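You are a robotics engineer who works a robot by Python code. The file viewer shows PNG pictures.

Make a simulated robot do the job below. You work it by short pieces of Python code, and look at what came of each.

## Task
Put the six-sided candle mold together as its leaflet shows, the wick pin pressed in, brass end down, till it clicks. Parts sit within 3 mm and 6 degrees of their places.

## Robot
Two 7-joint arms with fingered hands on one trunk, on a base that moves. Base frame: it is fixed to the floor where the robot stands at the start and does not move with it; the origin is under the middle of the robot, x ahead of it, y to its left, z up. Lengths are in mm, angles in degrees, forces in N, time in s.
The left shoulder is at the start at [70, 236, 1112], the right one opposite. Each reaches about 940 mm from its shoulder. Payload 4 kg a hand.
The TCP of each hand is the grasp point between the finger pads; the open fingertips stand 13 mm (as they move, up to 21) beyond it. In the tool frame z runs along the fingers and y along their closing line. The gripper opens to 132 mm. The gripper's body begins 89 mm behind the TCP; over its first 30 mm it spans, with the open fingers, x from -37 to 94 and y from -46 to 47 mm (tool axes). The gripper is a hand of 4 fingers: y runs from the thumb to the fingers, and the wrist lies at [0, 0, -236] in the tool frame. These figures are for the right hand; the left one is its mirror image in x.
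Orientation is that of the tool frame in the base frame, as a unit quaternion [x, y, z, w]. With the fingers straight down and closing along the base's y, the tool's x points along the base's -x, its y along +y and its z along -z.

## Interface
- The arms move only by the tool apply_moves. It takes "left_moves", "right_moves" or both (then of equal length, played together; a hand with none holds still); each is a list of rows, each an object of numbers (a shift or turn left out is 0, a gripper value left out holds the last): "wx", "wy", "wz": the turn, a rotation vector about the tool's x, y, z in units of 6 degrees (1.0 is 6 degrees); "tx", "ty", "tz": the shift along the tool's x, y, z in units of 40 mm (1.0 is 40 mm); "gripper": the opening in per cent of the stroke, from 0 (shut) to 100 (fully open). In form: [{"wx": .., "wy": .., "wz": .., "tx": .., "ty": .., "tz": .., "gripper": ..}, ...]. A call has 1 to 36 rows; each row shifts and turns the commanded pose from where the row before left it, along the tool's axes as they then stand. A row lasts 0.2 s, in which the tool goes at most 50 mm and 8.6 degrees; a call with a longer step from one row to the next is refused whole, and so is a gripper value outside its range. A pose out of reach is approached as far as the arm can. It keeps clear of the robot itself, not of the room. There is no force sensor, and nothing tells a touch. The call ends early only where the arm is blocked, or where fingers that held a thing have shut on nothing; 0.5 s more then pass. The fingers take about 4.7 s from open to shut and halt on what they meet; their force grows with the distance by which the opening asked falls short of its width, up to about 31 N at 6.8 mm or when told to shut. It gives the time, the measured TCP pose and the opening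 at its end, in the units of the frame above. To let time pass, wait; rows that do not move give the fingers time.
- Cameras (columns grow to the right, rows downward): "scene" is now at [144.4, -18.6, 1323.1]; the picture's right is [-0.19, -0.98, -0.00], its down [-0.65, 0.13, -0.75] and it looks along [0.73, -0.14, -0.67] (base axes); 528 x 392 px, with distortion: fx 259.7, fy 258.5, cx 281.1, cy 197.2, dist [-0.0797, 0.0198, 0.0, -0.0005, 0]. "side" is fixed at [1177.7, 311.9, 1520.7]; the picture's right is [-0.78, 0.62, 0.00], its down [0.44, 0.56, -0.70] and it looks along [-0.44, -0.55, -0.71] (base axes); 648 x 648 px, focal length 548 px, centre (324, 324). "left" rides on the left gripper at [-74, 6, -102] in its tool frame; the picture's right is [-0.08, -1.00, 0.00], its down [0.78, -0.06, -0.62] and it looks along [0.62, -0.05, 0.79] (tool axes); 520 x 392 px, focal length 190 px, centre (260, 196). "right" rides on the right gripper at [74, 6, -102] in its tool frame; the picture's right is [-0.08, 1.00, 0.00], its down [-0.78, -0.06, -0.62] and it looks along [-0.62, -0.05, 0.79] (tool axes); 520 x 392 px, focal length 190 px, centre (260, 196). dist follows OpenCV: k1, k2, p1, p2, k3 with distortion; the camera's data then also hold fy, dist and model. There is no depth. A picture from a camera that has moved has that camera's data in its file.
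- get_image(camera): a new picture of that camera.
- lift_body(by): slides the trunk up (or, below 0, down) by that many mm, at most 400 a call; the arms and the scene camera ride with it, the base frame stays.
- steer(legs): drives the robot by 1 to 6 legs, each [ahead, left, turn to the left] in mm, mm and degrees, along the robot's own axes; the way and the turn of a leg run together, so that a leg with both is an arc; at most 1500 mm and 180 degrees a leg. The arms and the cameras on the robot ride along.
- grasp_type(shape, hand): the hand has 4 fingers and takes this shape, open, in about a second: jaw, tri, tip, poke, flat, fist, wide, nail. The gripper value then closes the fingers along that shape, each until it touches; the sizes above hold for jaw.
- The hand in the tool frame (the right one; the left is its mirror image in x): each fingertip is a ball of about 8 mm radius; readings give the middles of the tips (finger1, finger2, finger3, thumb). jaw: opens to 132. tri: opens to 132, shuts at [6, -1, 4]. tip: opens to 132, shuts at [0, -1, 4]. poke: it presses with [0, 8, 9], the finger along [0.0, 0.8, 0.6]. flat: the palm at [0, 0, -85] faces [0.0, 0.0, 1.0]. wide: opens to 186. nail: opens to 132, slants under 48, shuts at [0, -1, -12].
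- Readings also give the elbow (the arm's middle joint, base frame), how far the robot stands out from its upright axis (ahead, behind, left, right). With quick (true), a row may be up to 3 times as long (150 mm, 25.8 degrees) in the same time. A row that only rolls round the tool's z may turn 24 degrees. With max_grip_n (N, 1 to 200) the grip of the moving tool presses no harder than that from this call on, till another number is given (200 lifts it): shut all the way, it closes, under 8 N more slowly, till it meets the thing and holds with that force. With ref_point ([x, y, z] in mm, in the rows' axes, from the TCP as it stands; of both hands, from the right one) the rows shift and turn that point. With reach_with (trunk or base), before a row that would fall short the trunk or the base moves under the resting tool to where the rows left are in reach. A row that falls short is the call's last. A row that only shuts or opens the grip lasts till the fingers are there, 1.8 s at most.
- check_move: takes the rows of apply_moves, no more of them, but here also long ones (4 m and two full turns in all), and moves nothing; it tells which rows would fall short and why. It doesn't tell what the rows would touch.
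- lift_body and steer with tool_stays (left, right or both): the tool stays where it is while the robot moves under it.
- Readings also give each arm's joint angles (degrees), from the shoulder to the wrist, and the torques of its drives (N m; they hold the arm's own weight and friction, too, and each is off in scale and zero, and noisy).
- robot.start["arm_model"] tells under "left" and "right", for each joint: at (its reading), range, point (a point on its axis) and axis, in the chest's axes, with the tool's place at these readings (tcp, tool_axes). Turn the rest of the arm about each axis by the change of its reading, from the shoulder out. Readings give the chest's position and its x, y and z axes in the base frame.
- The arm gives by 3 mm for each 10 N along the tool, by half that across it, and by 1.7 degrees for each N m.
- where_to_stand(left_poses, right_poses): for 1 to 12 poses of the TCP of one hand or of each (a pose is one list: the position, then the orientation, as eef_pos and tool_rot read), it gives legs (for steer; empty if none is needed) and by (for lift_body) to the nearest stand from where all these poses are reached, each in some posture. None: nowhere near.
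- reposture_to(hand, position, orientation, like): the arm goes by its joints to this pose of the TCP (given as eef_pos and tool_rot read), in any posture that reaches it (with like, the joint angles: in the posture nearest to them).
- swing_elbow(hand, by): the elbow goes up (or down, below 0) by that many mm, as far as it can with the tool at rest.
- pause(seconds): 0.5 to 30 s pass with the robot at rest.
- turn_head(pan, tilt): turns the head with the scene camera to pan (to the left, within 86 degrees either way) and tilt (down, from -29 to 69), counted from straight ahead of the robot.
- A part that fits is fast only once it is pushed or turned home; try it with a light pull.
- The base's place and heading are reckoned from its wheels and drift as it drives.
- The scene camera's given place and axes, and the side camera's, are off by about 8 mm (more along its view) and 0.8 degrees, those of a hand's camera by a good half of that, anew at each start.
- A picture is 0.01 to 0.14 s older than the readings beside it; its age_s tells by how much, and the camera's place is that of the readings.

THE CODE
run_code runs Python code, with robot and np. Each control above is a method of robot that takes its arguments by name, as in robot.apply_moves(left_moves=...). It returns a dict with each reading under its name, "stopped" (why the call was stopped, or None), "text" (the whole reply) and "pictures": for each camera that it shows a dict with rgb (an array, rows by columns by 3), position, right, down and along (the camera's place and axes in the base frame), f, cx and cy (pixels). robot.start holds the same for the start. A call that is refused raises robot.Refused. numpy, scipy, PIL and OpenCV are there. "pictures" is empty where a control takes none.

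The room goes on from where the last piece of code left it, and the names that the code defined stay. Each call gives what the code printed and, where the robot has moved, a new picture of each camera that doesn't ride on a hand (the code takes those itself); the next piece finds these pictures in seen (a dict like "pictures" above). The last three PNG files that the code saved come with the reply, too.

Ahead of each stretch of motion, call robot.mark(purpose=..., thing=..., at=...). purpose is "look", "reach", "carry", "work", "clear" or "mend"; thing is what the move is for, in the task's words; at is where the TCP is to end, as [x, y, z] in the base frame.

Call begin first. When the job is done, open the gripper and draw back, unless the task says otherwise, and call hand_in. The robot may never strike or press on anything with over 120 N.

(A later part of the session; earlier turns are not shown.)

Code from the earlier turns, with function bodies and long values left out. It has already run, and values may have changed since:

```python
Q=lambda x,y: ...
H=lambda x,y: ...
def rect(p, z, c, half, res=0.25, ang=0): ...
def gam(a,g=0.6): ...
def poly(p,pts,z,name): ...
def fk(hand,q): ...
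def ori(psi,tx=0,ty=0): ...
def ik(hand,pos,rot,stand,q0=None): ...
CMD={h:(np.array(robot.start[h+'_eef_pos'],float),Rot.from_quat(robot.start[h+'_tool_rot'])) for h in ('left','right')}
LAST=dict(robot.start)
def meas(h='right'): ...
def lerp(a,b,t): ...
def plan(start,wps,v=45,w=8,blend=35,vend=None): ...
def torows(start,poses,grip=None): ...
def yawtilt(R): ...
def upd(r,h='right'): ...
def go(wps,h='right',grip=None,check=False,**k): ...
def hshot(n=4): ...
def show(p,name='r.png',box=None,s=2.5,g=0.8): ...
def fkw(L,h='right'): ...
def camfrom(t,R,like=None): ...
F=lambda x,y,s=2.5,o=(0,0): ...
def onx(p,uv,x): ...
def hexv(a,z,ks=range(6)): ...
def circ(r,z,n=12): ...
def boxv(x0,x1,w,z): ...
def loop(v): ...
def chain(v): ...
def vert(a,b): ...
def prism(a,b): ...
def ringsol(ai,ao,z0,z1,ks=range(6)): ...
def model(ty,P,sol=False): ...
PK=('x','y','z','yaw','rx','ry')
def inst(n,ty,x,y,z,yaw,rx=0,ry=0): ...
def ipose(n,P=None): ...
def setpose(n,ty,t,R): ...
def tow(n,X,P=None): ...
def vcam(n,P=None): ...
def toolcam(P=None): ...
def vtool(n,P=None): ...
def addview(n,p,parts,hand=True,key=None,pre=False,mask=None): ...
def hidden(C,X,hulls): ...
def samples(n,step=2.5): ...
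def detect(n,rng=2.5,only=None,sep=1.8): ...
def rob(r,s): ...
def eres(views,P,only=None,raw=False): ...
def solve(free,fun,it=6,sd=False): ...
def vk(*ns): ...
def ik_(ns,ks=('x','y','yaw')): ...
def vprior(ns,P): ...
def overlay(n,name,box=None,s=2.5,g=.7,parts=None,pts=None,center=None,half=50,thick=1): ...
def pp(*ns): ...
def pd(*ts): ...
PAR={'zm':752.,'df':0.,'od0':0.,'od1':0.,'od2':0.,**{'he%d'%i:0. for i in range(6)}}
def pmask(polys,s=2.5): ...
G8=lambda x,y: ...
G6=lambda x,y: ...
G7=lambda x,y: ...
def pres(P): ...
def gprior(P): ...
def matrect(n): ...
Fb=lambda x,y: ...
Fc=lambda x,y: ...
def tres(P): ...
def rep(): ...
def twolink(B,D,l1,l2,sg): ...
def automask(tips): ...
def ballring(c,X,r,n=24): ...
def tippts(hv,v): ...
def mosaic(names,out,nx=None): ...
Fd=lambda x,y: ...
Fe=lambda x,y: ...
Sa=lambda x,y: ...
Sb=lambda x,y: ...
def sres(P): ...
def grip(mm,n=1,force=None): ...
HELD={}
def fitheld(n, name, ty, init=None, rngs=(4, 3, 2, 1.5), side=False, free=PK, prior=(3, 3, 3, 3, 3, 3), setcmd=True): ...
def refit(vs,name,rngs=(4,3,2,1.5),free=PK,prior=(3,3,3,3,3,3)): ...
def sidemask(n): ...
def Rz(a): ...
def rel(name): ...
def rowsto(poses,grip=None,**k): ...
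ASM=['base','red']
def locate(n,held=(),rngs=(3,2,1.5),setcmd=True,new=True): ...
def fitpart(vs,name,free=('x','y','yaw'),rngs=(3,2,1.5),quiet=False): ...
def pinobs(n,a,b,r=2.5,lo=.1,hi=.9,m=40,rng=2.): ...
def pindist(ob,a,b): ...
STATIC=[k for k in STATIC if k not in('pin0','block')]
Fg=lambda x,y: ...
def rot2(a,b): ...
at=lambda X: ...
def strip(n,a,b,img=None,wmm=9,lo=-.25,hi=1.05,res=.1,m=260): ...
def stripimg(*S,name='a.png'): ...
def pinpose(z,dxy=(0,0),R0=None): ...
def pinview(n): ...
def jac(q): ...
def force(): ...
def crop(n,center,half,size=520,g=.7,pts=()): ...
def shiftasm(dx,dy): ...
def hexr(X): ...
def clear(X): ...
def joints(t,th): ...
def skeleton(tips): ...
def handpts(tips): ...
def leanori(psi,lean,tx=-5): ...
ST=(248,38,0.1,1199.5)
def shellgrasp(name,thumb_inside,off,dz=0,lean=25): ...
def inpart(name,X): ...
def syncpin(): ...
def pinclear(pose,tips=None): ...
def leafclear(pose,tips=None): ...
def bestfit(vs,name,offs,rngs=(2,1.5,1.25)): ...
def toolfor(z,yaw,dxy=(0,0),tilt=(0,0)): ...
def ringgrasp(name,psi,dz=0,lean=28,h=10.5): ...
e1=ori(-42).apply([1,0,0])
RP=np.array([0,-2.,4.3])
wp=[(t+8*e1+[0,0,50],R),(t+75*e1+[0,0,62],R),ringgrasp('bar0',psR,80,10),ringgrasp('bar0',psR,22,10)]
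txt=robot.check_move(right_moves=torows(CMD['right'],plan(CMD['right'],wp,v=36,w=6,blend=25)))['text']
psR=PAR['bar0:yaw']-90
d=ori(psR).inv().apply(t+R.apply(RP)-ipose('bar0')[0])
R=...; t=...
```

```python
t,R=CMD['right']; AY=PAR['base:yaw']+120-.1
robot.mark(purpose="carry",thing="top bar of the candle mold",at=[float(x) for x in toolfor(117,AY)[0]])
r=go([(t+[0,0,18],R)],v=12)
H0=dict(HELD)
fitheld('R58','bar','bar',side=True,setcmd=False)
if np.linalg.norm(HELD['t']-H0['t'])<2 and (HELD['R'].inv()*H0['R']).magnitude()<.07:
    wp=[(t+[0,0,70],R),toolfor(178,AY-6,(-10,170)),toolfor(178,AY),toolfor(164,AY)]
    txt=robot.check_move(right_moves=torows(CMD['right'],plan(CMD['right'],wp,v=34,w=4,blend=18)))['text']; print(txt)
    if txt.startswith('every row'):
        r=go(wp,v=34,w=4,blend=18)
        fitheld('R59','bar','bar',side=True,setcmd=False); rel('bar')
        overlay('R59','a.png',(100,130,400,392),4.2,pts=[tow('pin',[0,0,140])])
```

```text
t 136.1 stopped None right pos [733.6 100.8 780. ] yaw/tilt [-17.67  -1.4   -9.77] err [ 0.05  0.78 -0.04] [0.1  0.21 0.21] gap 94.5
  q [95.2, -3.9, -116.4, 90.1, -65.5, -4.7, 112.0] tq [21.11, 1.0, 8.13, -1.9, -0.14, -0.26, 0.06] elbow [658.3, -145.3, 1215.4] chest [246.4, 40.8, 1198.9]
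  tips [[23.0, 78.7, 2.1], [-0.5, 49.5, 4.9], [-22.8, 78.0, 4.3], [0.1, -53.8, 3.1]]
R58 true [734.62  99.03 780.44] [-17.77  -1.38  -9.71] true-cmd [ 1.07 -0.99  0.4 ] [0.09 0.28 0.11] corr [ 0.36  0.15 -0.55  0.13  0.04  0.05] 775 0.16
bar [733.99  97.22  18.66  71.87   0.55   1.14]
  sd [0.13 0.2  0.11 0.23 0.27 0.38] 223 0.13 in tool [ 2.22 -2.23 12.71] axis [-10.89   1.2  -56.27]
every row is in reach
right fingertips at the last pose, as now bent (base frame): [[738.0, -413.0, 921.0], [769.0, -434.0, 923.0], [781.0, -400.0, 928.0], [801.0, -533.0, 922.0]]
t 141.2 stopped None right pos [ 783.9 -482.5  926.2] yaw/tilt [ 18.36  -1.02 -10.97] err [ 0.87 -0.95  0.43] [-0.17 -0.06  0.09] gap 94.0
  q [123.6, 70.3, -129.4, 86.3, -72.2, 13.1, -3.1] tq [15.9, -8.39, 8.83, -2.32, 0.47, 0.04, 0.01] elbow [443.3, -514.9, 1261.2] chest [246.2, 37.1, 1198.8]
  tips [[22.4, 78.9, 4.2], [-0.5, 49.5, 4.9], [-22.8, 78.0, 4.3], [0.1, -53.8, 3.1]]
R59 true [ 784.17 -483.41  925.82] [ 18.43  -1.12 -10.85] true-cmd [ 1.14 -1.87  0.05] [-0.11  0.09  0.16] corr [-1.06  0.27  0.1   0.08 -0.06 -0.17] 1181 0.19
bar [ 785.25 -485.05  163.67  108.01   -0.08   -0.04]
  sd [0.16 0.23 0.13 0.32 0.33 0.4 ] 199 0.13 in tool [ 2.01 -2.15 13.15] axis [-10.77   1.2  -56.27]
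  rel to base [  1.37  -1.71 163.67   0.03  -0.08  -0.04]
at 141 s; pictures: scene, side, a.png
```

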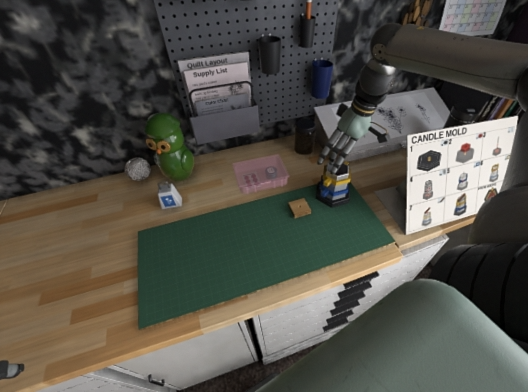

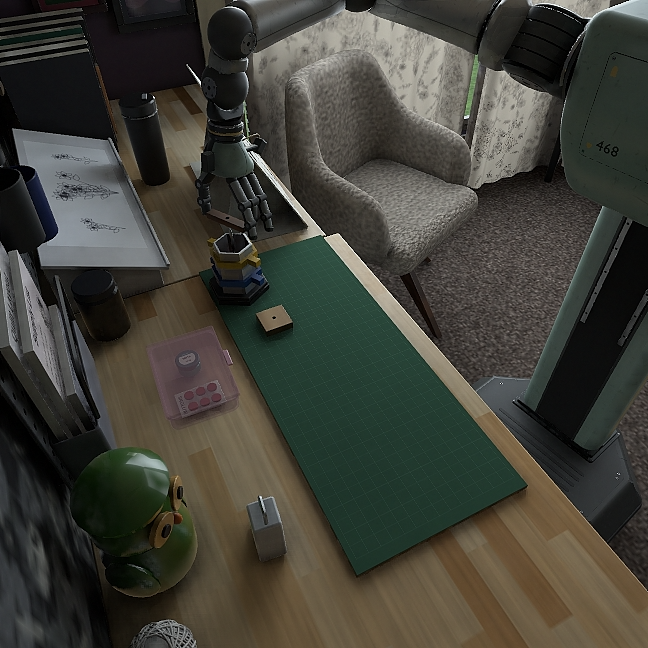

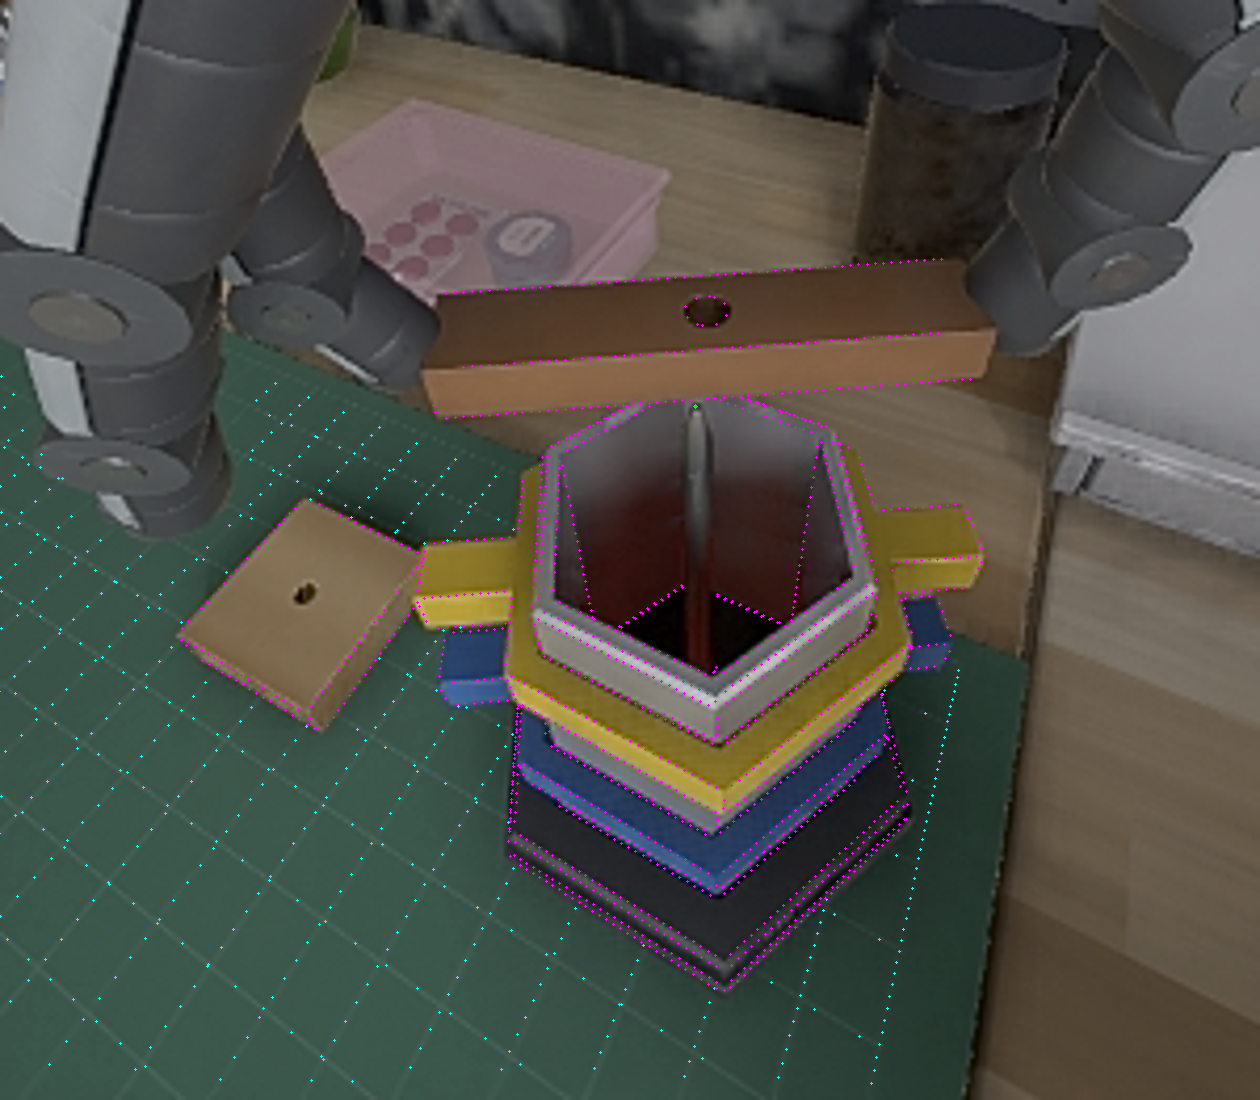

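```python
CMD['right']=vtool('R59')
r=go([toolfor(156,AY,(-.1,0)),toolfor(151,AY,(-.1,0))],v=6,w=1,blend=2)
fitheld('R60','bar','bar',side=True,setcmd=False,rngs=(2,1.5)); rel('bar')
d=(ipose('bar')[0]-ipose('base')[0])[:2]-[-.1,0]
if np.linalg.norm(d)<1.8:
    t,R=CMD['right']; t=t-np.r_[d*.8,0]
    r=go([(t+[0,0,-2],R),(t+[0,0,-18],R)],v=6,blend=.5)
    fitheld('R61','bar','bar',side=True,setcmd=False,rngs=(2,1.5)); rel('bar')
    overlay('R61','a.png',(100,130,400,392),4.2,pts=[tow('pin',[0,0,140])])
```

```text
t 143.1 stopped None right pos [ 782.8 -478.6  913.9] yaw/tilt [ 18.37  -1.15 -10.88] err [0.09 3.12 0.74] [-0.04 -0.06  0.07] gap 94.0
  q [119.9, 71.2, -126.0, 86.8, -71.9, 11.4, -2.9] tq [15.64, -7.66, 9.07, -1.94, 0.42, 0.0, 0.06] elbow [439.0, -518.0, 1250.3] chest [246.3, 37.1, 1198.8]
  tips [[22.4, 78.9, 4.2], [-0.5, 49.5, 4.9], [-22.8, 78.0, 4.3], [0.1, -53.8, 3.1]]
R60 true [ 782.9  -480.79  913.47] [ 18.33  -1.15 -10.83] true-cmd [0.19 0.93 0.31] [-0.06 -0.01  0.03] corr [-1.23  0.5   0.08  0.07  0.   -0.05] 1154 0.19
bar [ 783.86 -482.48  151.42  108.06    0.07    0.11]
  sd [0.16 0.22 0.13 0.32 0.33 0.4 ] 199 0.14 in tool [ 2.11 -2.17 13.02] axis [-10.83   1.03 -56.27]
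  rel to base [ -0.02   0.85 151.42   0.08   0.07   0.11]
t 144.4 stopped None right pos [ 783.2 -481.5  896.1] yaw/tilt [ 18.37  -1.15 -10.88] err [0.56 0.9  0.94] [-0.04 -0.06  0.07] gap 94.0
  q [117.6, 71.3, -126.1, 86.7, -69.6, 10.8, -2.8] tq [15.96, -7.02, 9.03, -1.98, 0.41, -0.03, 0.05] elbow [443.0, -519.0, 1248.2] chest [246.3, 37.0, 1198.8]
  tips [[22.4, 78.9, 4.2], [-0.5, 49.5, 4.9], [-22.8, 78.0, 4.3], [0.1, -53.8, 3.1]]
R61 true [ 782.87 -481.44  895.7 ] [ 18.33  -1.18 -10.82] true-cmd [0.23 0.96 0.54] [-0.03  0.01  0.03] corr [-0.43 -0.68  0.43  0.07  0.02 -0.13] 1157 0.21
bar [ 783.75 -483.11  133.74  108.      0.04    0.08]
  sd [0.16 0.21 0.13 0.32 0.33 0.4 ] 199 0.12 in tool [ 2.15 -2.13 12.92] axis [-10.83   1.15 -56.27]
  rel to base [ -0.12   0.23 133.74   0.02   0.04   0.08]
at 144 s; pictures: scene, side, a.png
```

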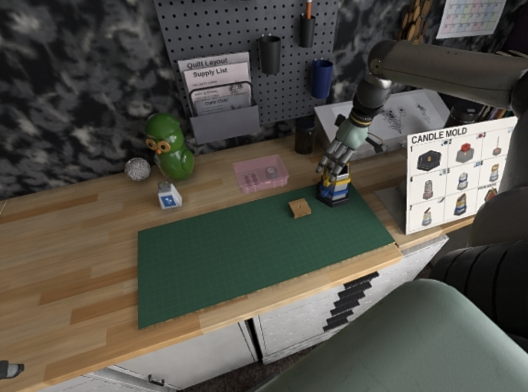

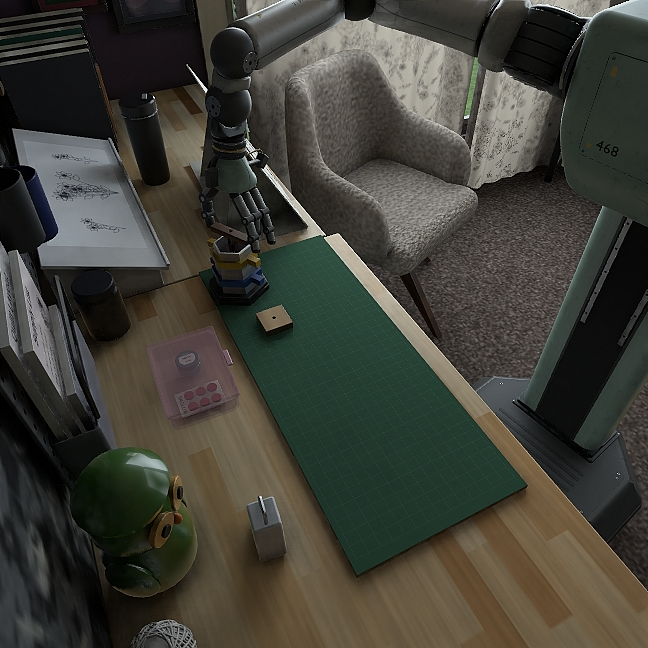

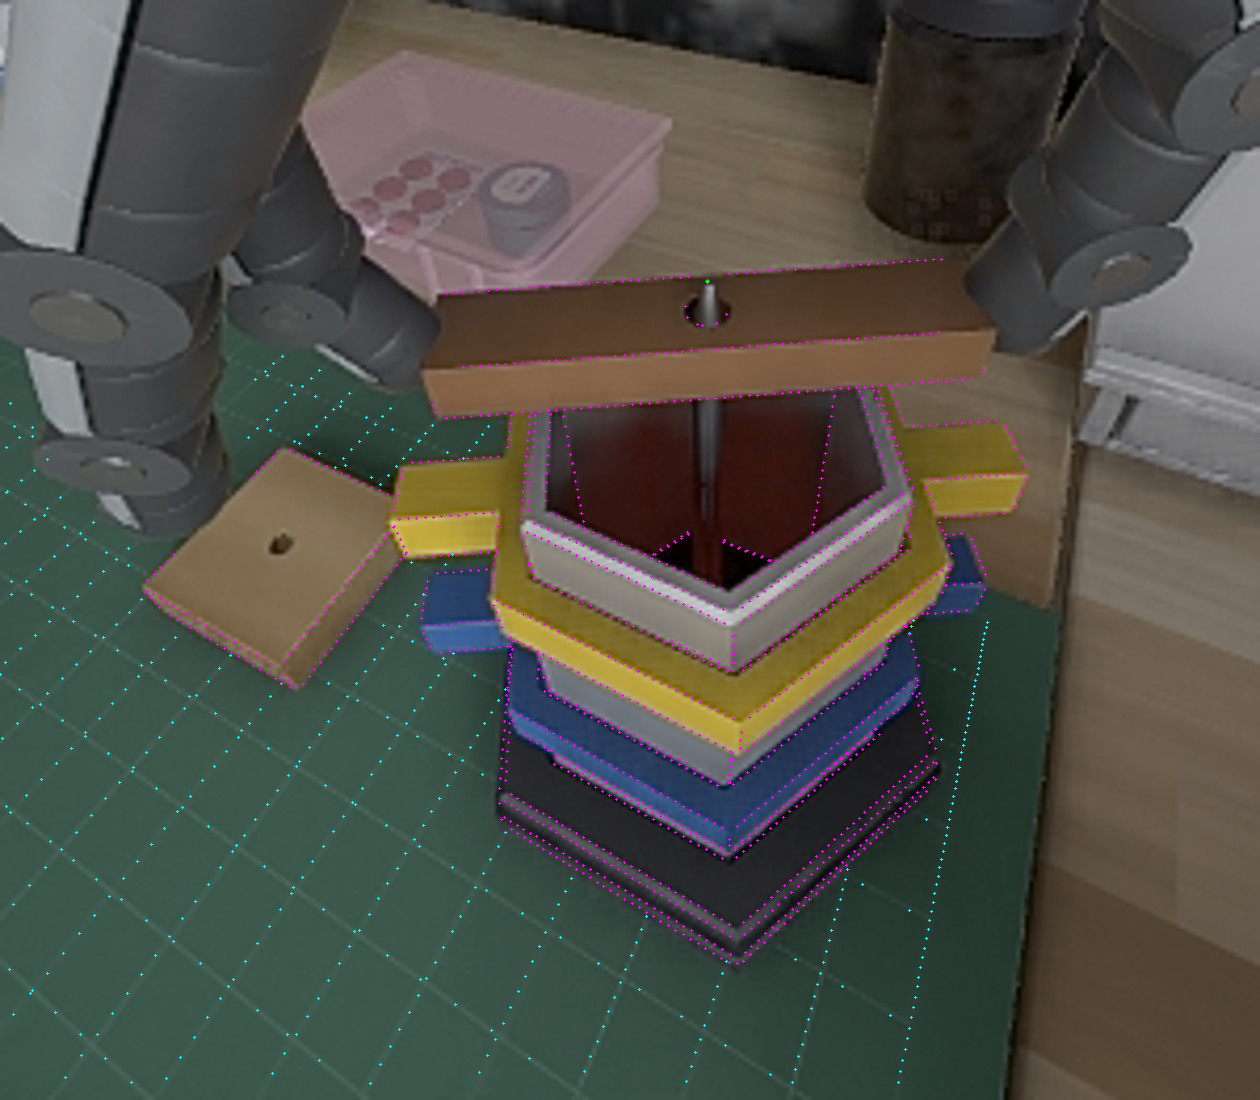

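```python
t,R=CMD['right']; r=go([(t+np.array([0,0,-16.8]),R)],v=5)
print(fitheld('R62','bar','bar',side=True,setcmd=False,rngs=(2,1.5))); print(rel('bar'))
overlay('R62','a.png',(60,40,460,392),2)
```

```text
t 146.1 stopped None right pos [ 783.1 -480.8  879.6] yaw/tilt [ 18.37  -1.16 -10.77] err [0.46 1.6  1.24] [-0.06  0.05  0.08] gap 94.0
  q [112.8, 71.7, -122.8, 86.2, -68.5, 9.6, -3.3] tq [16.02, -4.95, 8.68, -1.31, 0.42, -0.08, 0.05] elbow [445.4, -519.9, 1235.8] chest [246.3, 37.0, 1198.8]
  tips [[22.4, 78.9, 4.2], [-0.5, 49.5, 4.9], [-22.8, 78.0, 4.3], [0.1, -53.8, 3.1]]
R62 true [ 782.36 -481.64  879.1 ] [ 18.31  -1.21 -10.74] true-cmd [-0.29  0.76  0.74] [-0.03  0.1   0.02] corr [-0.72  0.92  0.37  0.11  0.07 -0.12] 1170 0.21
bar [ 783.38 -483.16  116.91  107.99   -0.04    0.35]
  sd [0.16 0.23 0.14 0.32 0.34 0.42] 188 0.13 in tool [ 2.   -2.05 13.17] axis [-11.     1.15 -56.21]
None
  rel to base [ -0.5    0.17 116.91   0.01  -0.04   0.35]
None
at 146 s; pictures: scene, side, a.png
```

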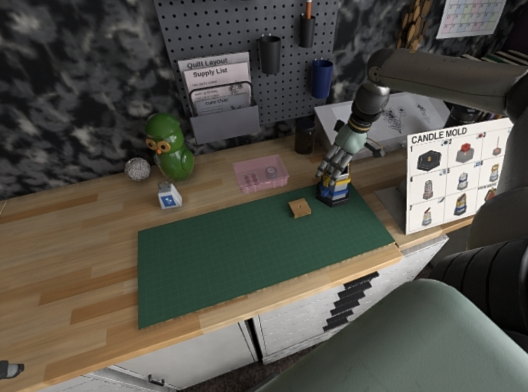

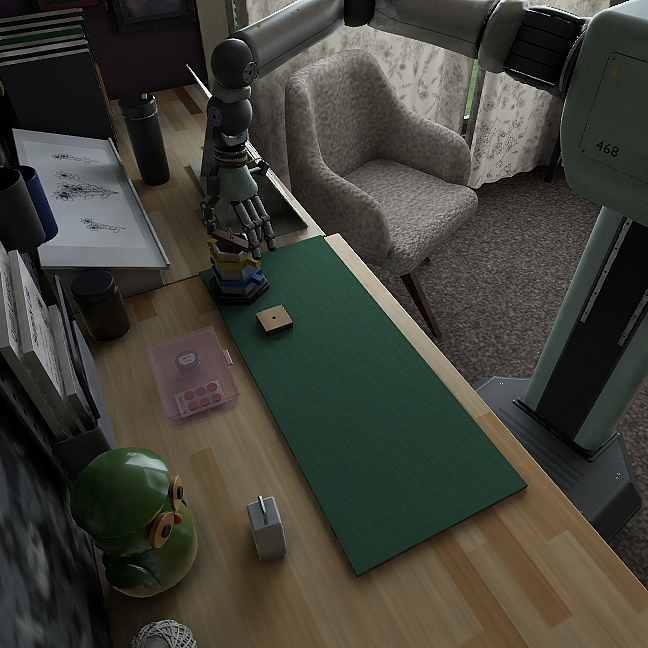

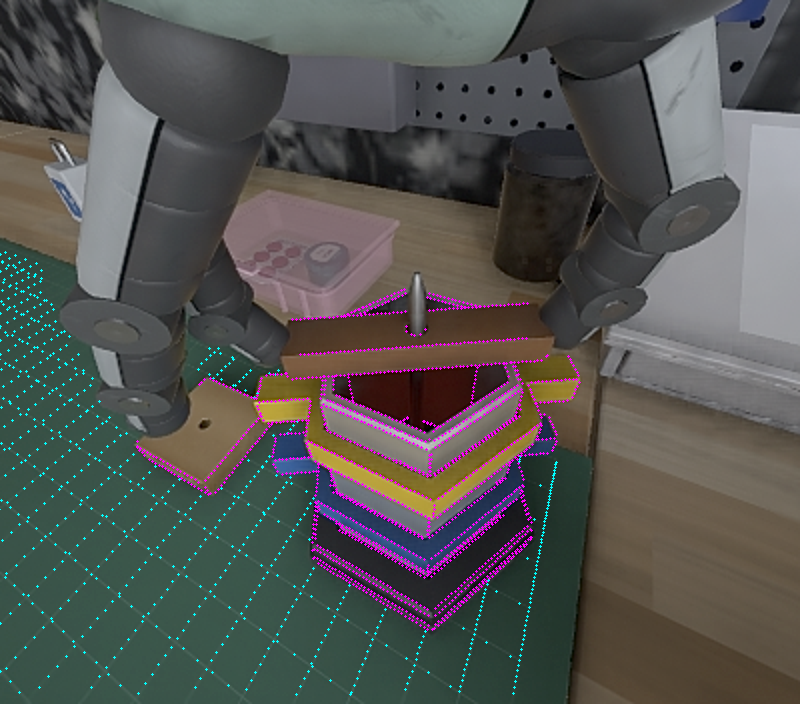

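```python
robot.mark(purpose="clear",thing="top bar",at=[680,-330,990])
grip(108)
t,R=CMD['right']; r=go([(t+np.array([0,0,65]),R)],v=16,grip=130)
if 'bar' not in ASM: ASM.append('bar')
locate('R63',setcmd=False)
for k in ['bar','yel','blue']:
    fitpart(['R63'],k,PK); rel(k)
overlay('R63','a.png',(60,40,460,392),2)
```

```text
t 147.6 stopped None right pos [ 783.1 -480.5  879.2] yaw/tilt [ 18.37  -1.15 -10.88] err [0.46 1.9  0.84] [-0.04 -0.06  0.07] gap 110.2
  q [112.8, 71.8, -122.8, 86.3, -68.4, 9.5, -3.3] tq [16.16, -5.51, 8.9, -1.68, 0.35, -0.01, 0.03] elbow [444.4, -521.0, 1237.9] chest [246.3, 37.1, 1198.8]
  tips [[22.8, 97.2, -7.4], [-0.1, 61.3, 5.9], [-23.2, 102.0, -10.7], [-0.5, -65.2, 4.3]]
t 149.2 stopped None right pos [ 781.8 -481.4  944.8] yaw/tilt [ 18.37  -1.15 -10.88] err [-0.84  1.    1.44] [-0.04 -0.06  0.07] gap 131.2
  q [119.0, 71.6, -119.0, 85.8, -78.3, 10.9, -4.3] tq [16.26, -7.25, 9.1, -1.95, 0.27, 0.07, 0.0] elbow [439.0, -521.0, 1252.0] chest [246.3, 37.1, 1198.8]
  tips [[22.9, 102.1, -11.7], [0.0, 73.0, 5.4], [-22.8, 100.9, -11.2], [0.1, -75.1, 3.9]]
R63 true [ 782.97 -481.13  944.41] [ 18.33  -1.07 -10.9 ] true-cmd [0.32 1.27 1.05] [-0.11 -0.11  0.03] corr [ 0.59  0.15  0.89  0.06 -0.04 -0.12] 1088 0.19
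bar [ 782.85 -483.33  117.35  107.26   -1.68    1.08]
  sd [0.42 0.17 0.67 0.87 1.44 0.73] 137 0.15 inl 122
  rel to base [ -1.03   0.   117.35  -0.72  -1.68   1.08]
yel [ 783.83 -483.82   87.78  107.6    -0.67    1.22]
  sd [0.19 0.14 0.42 0.21 0.42 0.42] 154 0.14 inl 117
  rel to base [-0.04 -0.49 87.78 -0.37 -0.67  1.22]
blue [ 783.75 -482.45   42.28  107.35   -0.36    1.23]
  sd [0.29 0.18 0.73 0.22 0.56 0.63] 99 0.11 inl 81
  rel to base [-0.13  0.88 42.28 -0.63 -0.36  1.23]
at 149 s; pictures: scene, side, a.png
```

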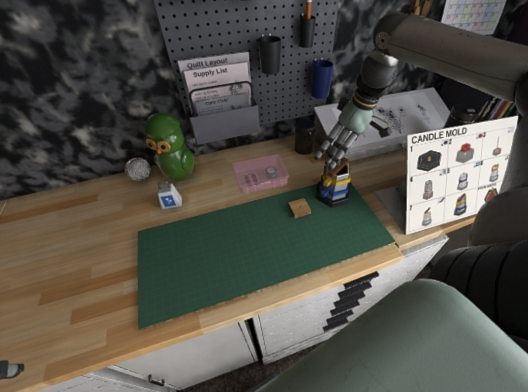

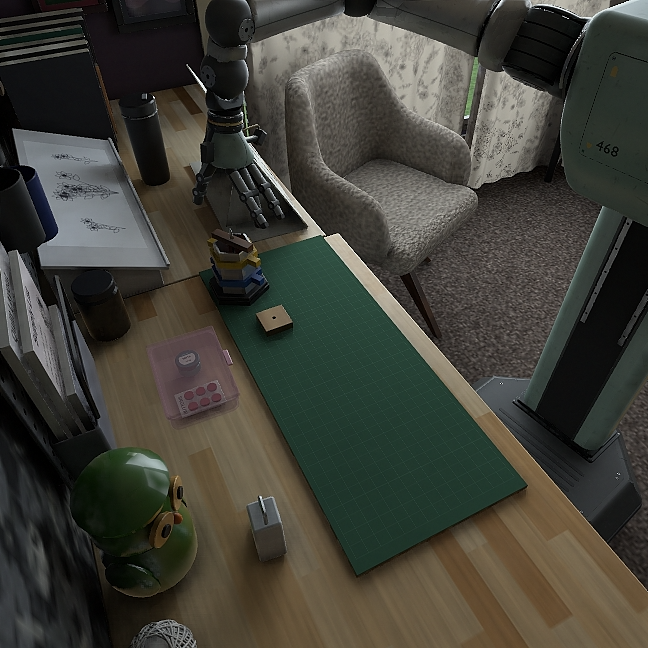

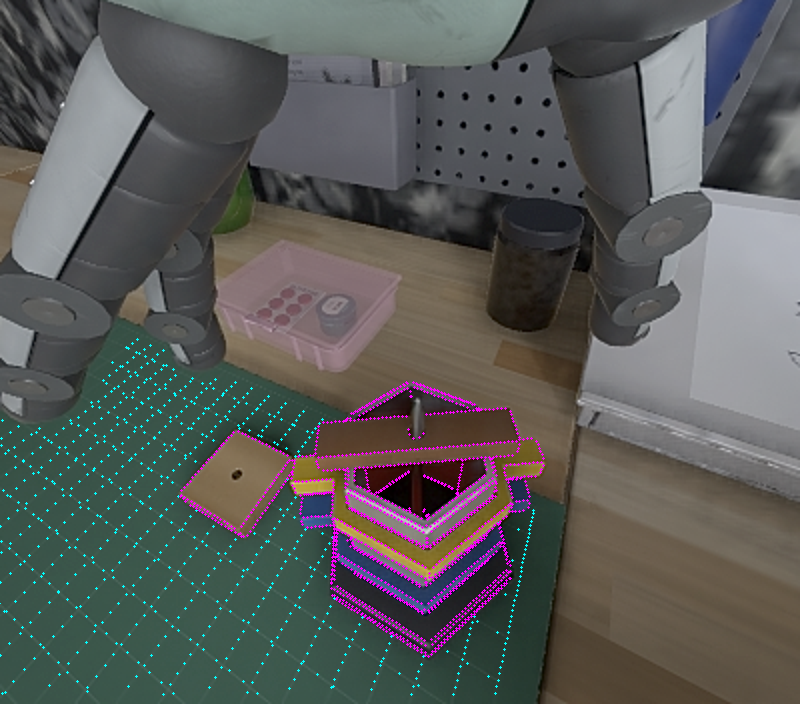

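```python
t,R=CMD['right']; r=go([(np.array([690.,-335,995]),R)],v=35)
from PIL import Image
def getrgb(c):
    p=robot.get_image(camera=c)['pictures'][c]; return p['rgb']
a=getrgb('scene'); b=getrgb('side'); c=getrgb('right')
Image.fromarray(a).crop((280,100,528,250)).resize((248*5,150*5),Image.LANCZOS).save('a.png')
Image.fromarray(b).crop((180,200,320,345)).resize((140*6,145*6),Image.LANCZOS).save('b.png')
Image.fromarray(c).resize((1040,784),Image.LANCZOS).save('c.png')
```

```text
t 150.9 stopped None right pos [ 689.9 -330.6  996.7] yaw/tilt [ 18.36  -1.03 -10.86] err [-0.1  4.4  1.7] [-0.16 -0.08  0.06] gap 131.5
  q [138.1, 74.8, -124.0, 124.1, -84.0, 12.2, 29.5] tq [11.82, -8.09, 8.5, -2.95, 0.33, -0.04, -0.03] elbow [402.9, -528.1, 1276.6] chest [246.2, 37.6, 1198.6]
  tips [[22.9, 102.1, -11.7], [0.0, 73.0, 5.4], [-22.8, 100.9, -11.2], [0.1, -75.1, 3.9]]
at 151 s; pictures: scene, side, a.png, b.png, c.png
```

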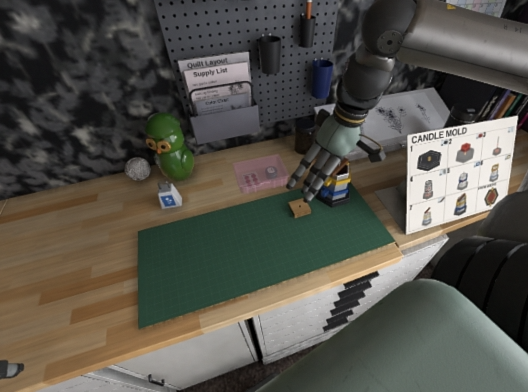

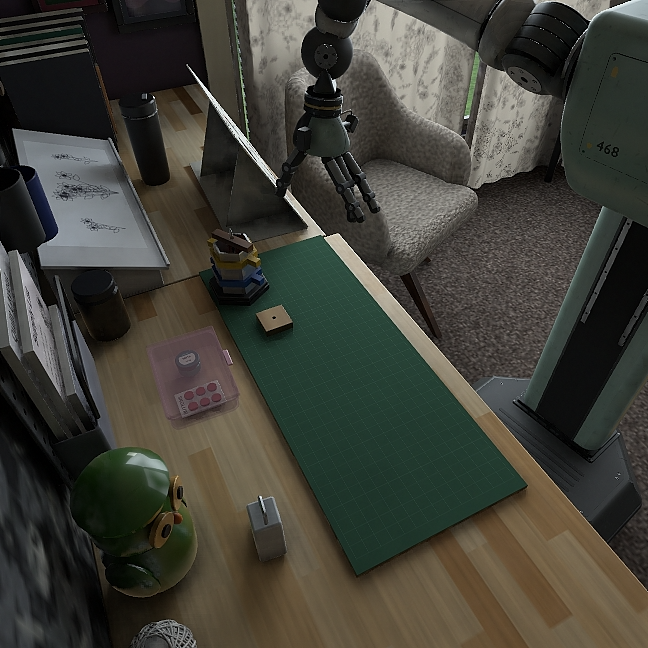

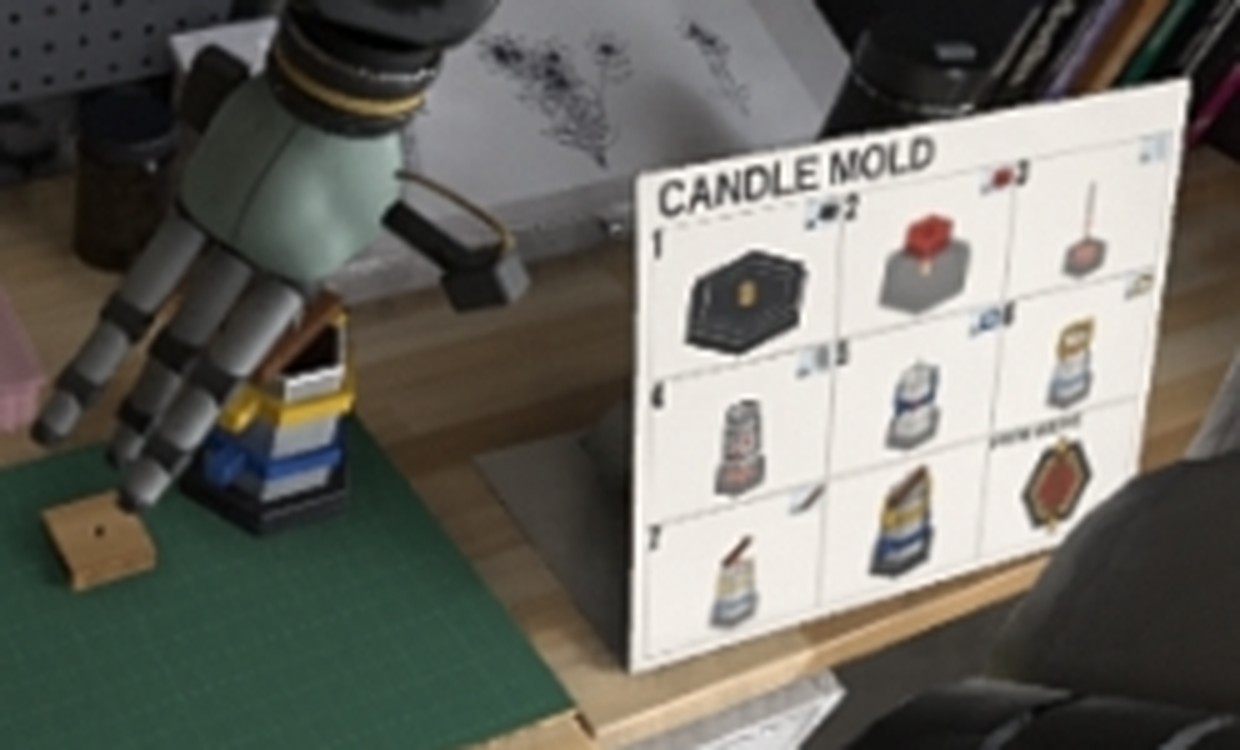

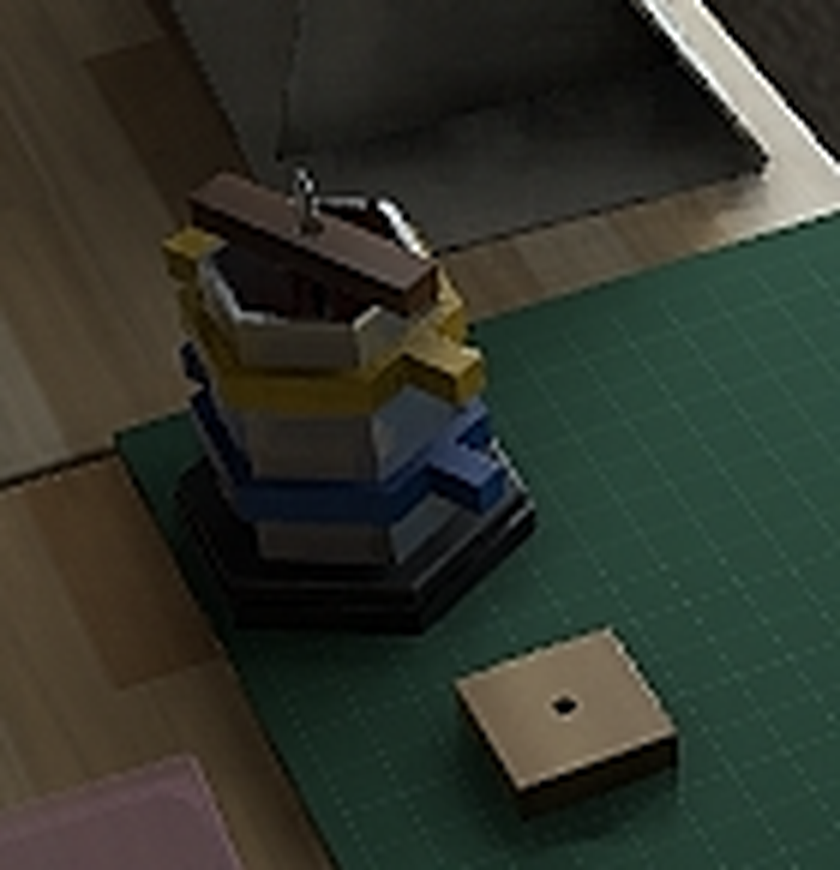

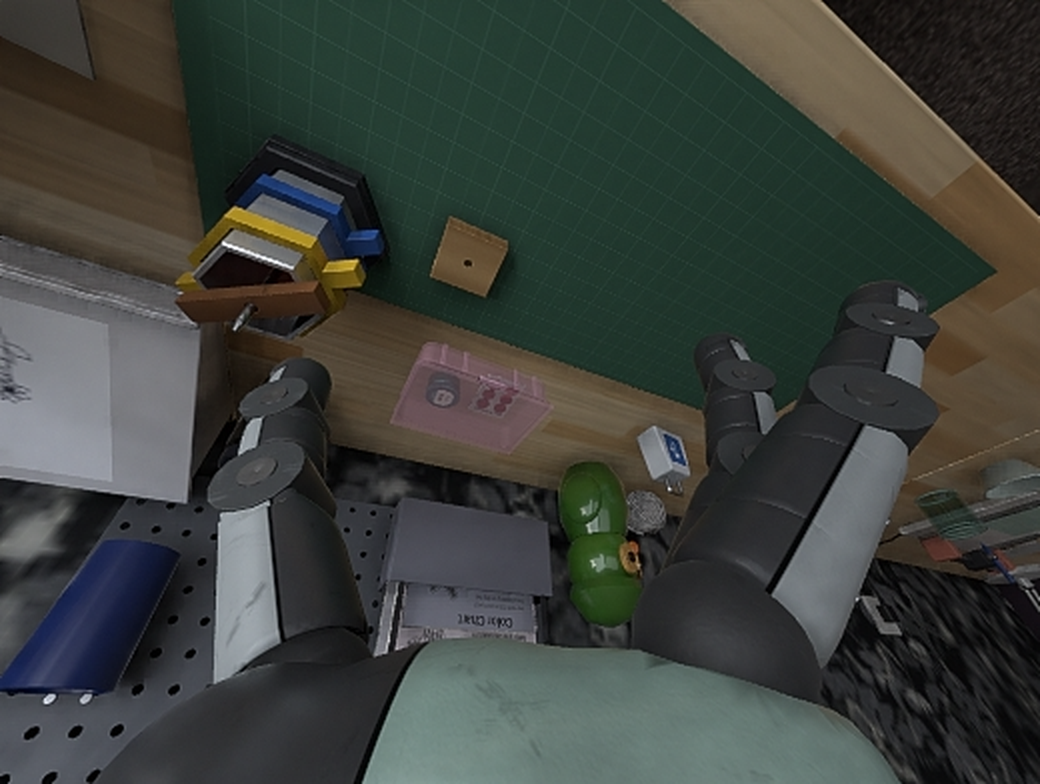

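```python
locate('R64',setcmd=False)
for k in ['bar','yel','blue']:
    fitpart(['R63','R64'],k,PK); rel(k)
overlay('R64','a.png',(60,40,280,200),5)
```

```text
R64 true [ 689.21 -332.09  996.56] [ 18.29  -0.92 -10.92] true-cmd [-0.79  2.91  1.56] [-0.25 -0.16 -0.01] corr [-0.27  1.05  0.01 -0.05  0.04 -0.11] 1139 0.15
bar [ 783.29 -483.35  116.55  107.78   -0.82    1.42]
  sd [0.29 0.19 0.39 0.24 0.39 0.54] 233 0.15 inl 206
  rel to base [ -0.58  -0.02 116.55  -0.2   -0.82   1.42]
yel [ 784.36 -483.75   86.79  107.37   -0.88    0.38]
  sd [0.12 0.12 0.25 0.16 0.32 0.3 ] 298 0.17 inl 223
  rel to base [ 0.48 -0.42 86.79 -0.61 -0.88  0.38]
blue [ 784.05 -482.36   41.68  107.35   -0.14    0.64]
  sd [0.17 0.16 0.39 0.18 0.45 0.45] 235 0.11 inl 181
  rel to base [ 0.17  0.97 41.68 -0.63 -0.14  0.64]
at 151 s; pictures: a.png
```

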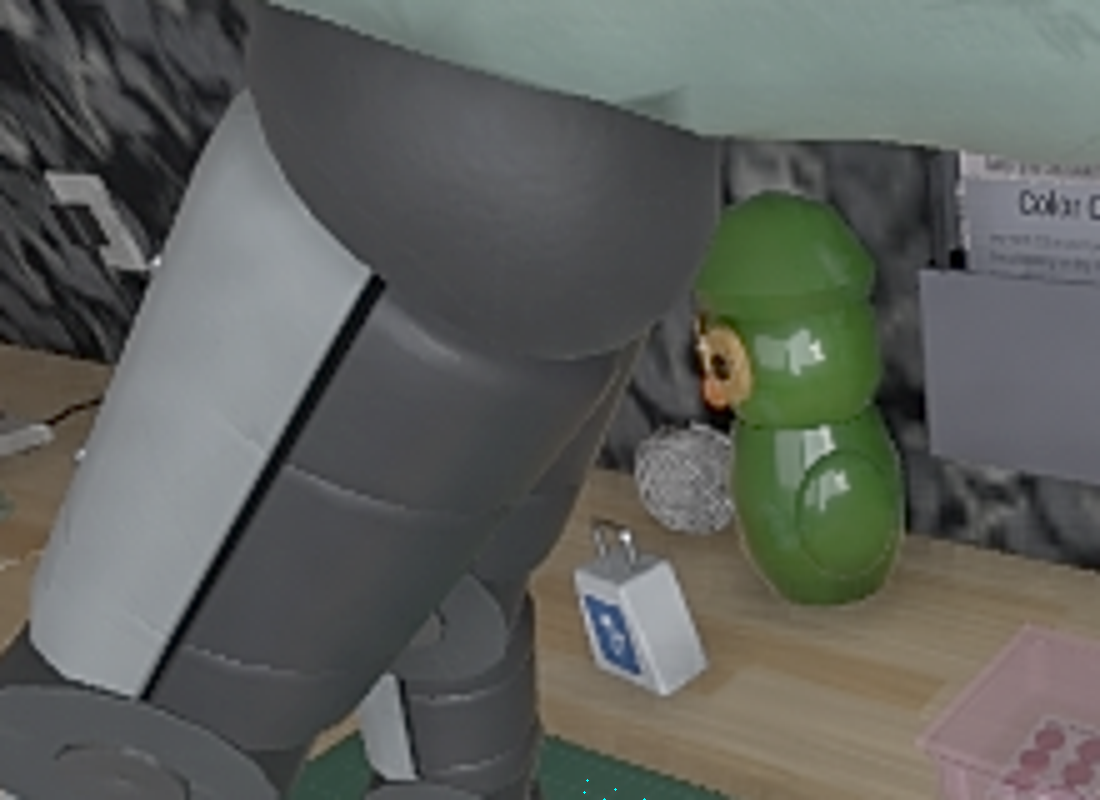

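Request:
hand_in()

```text
Handed in.
```

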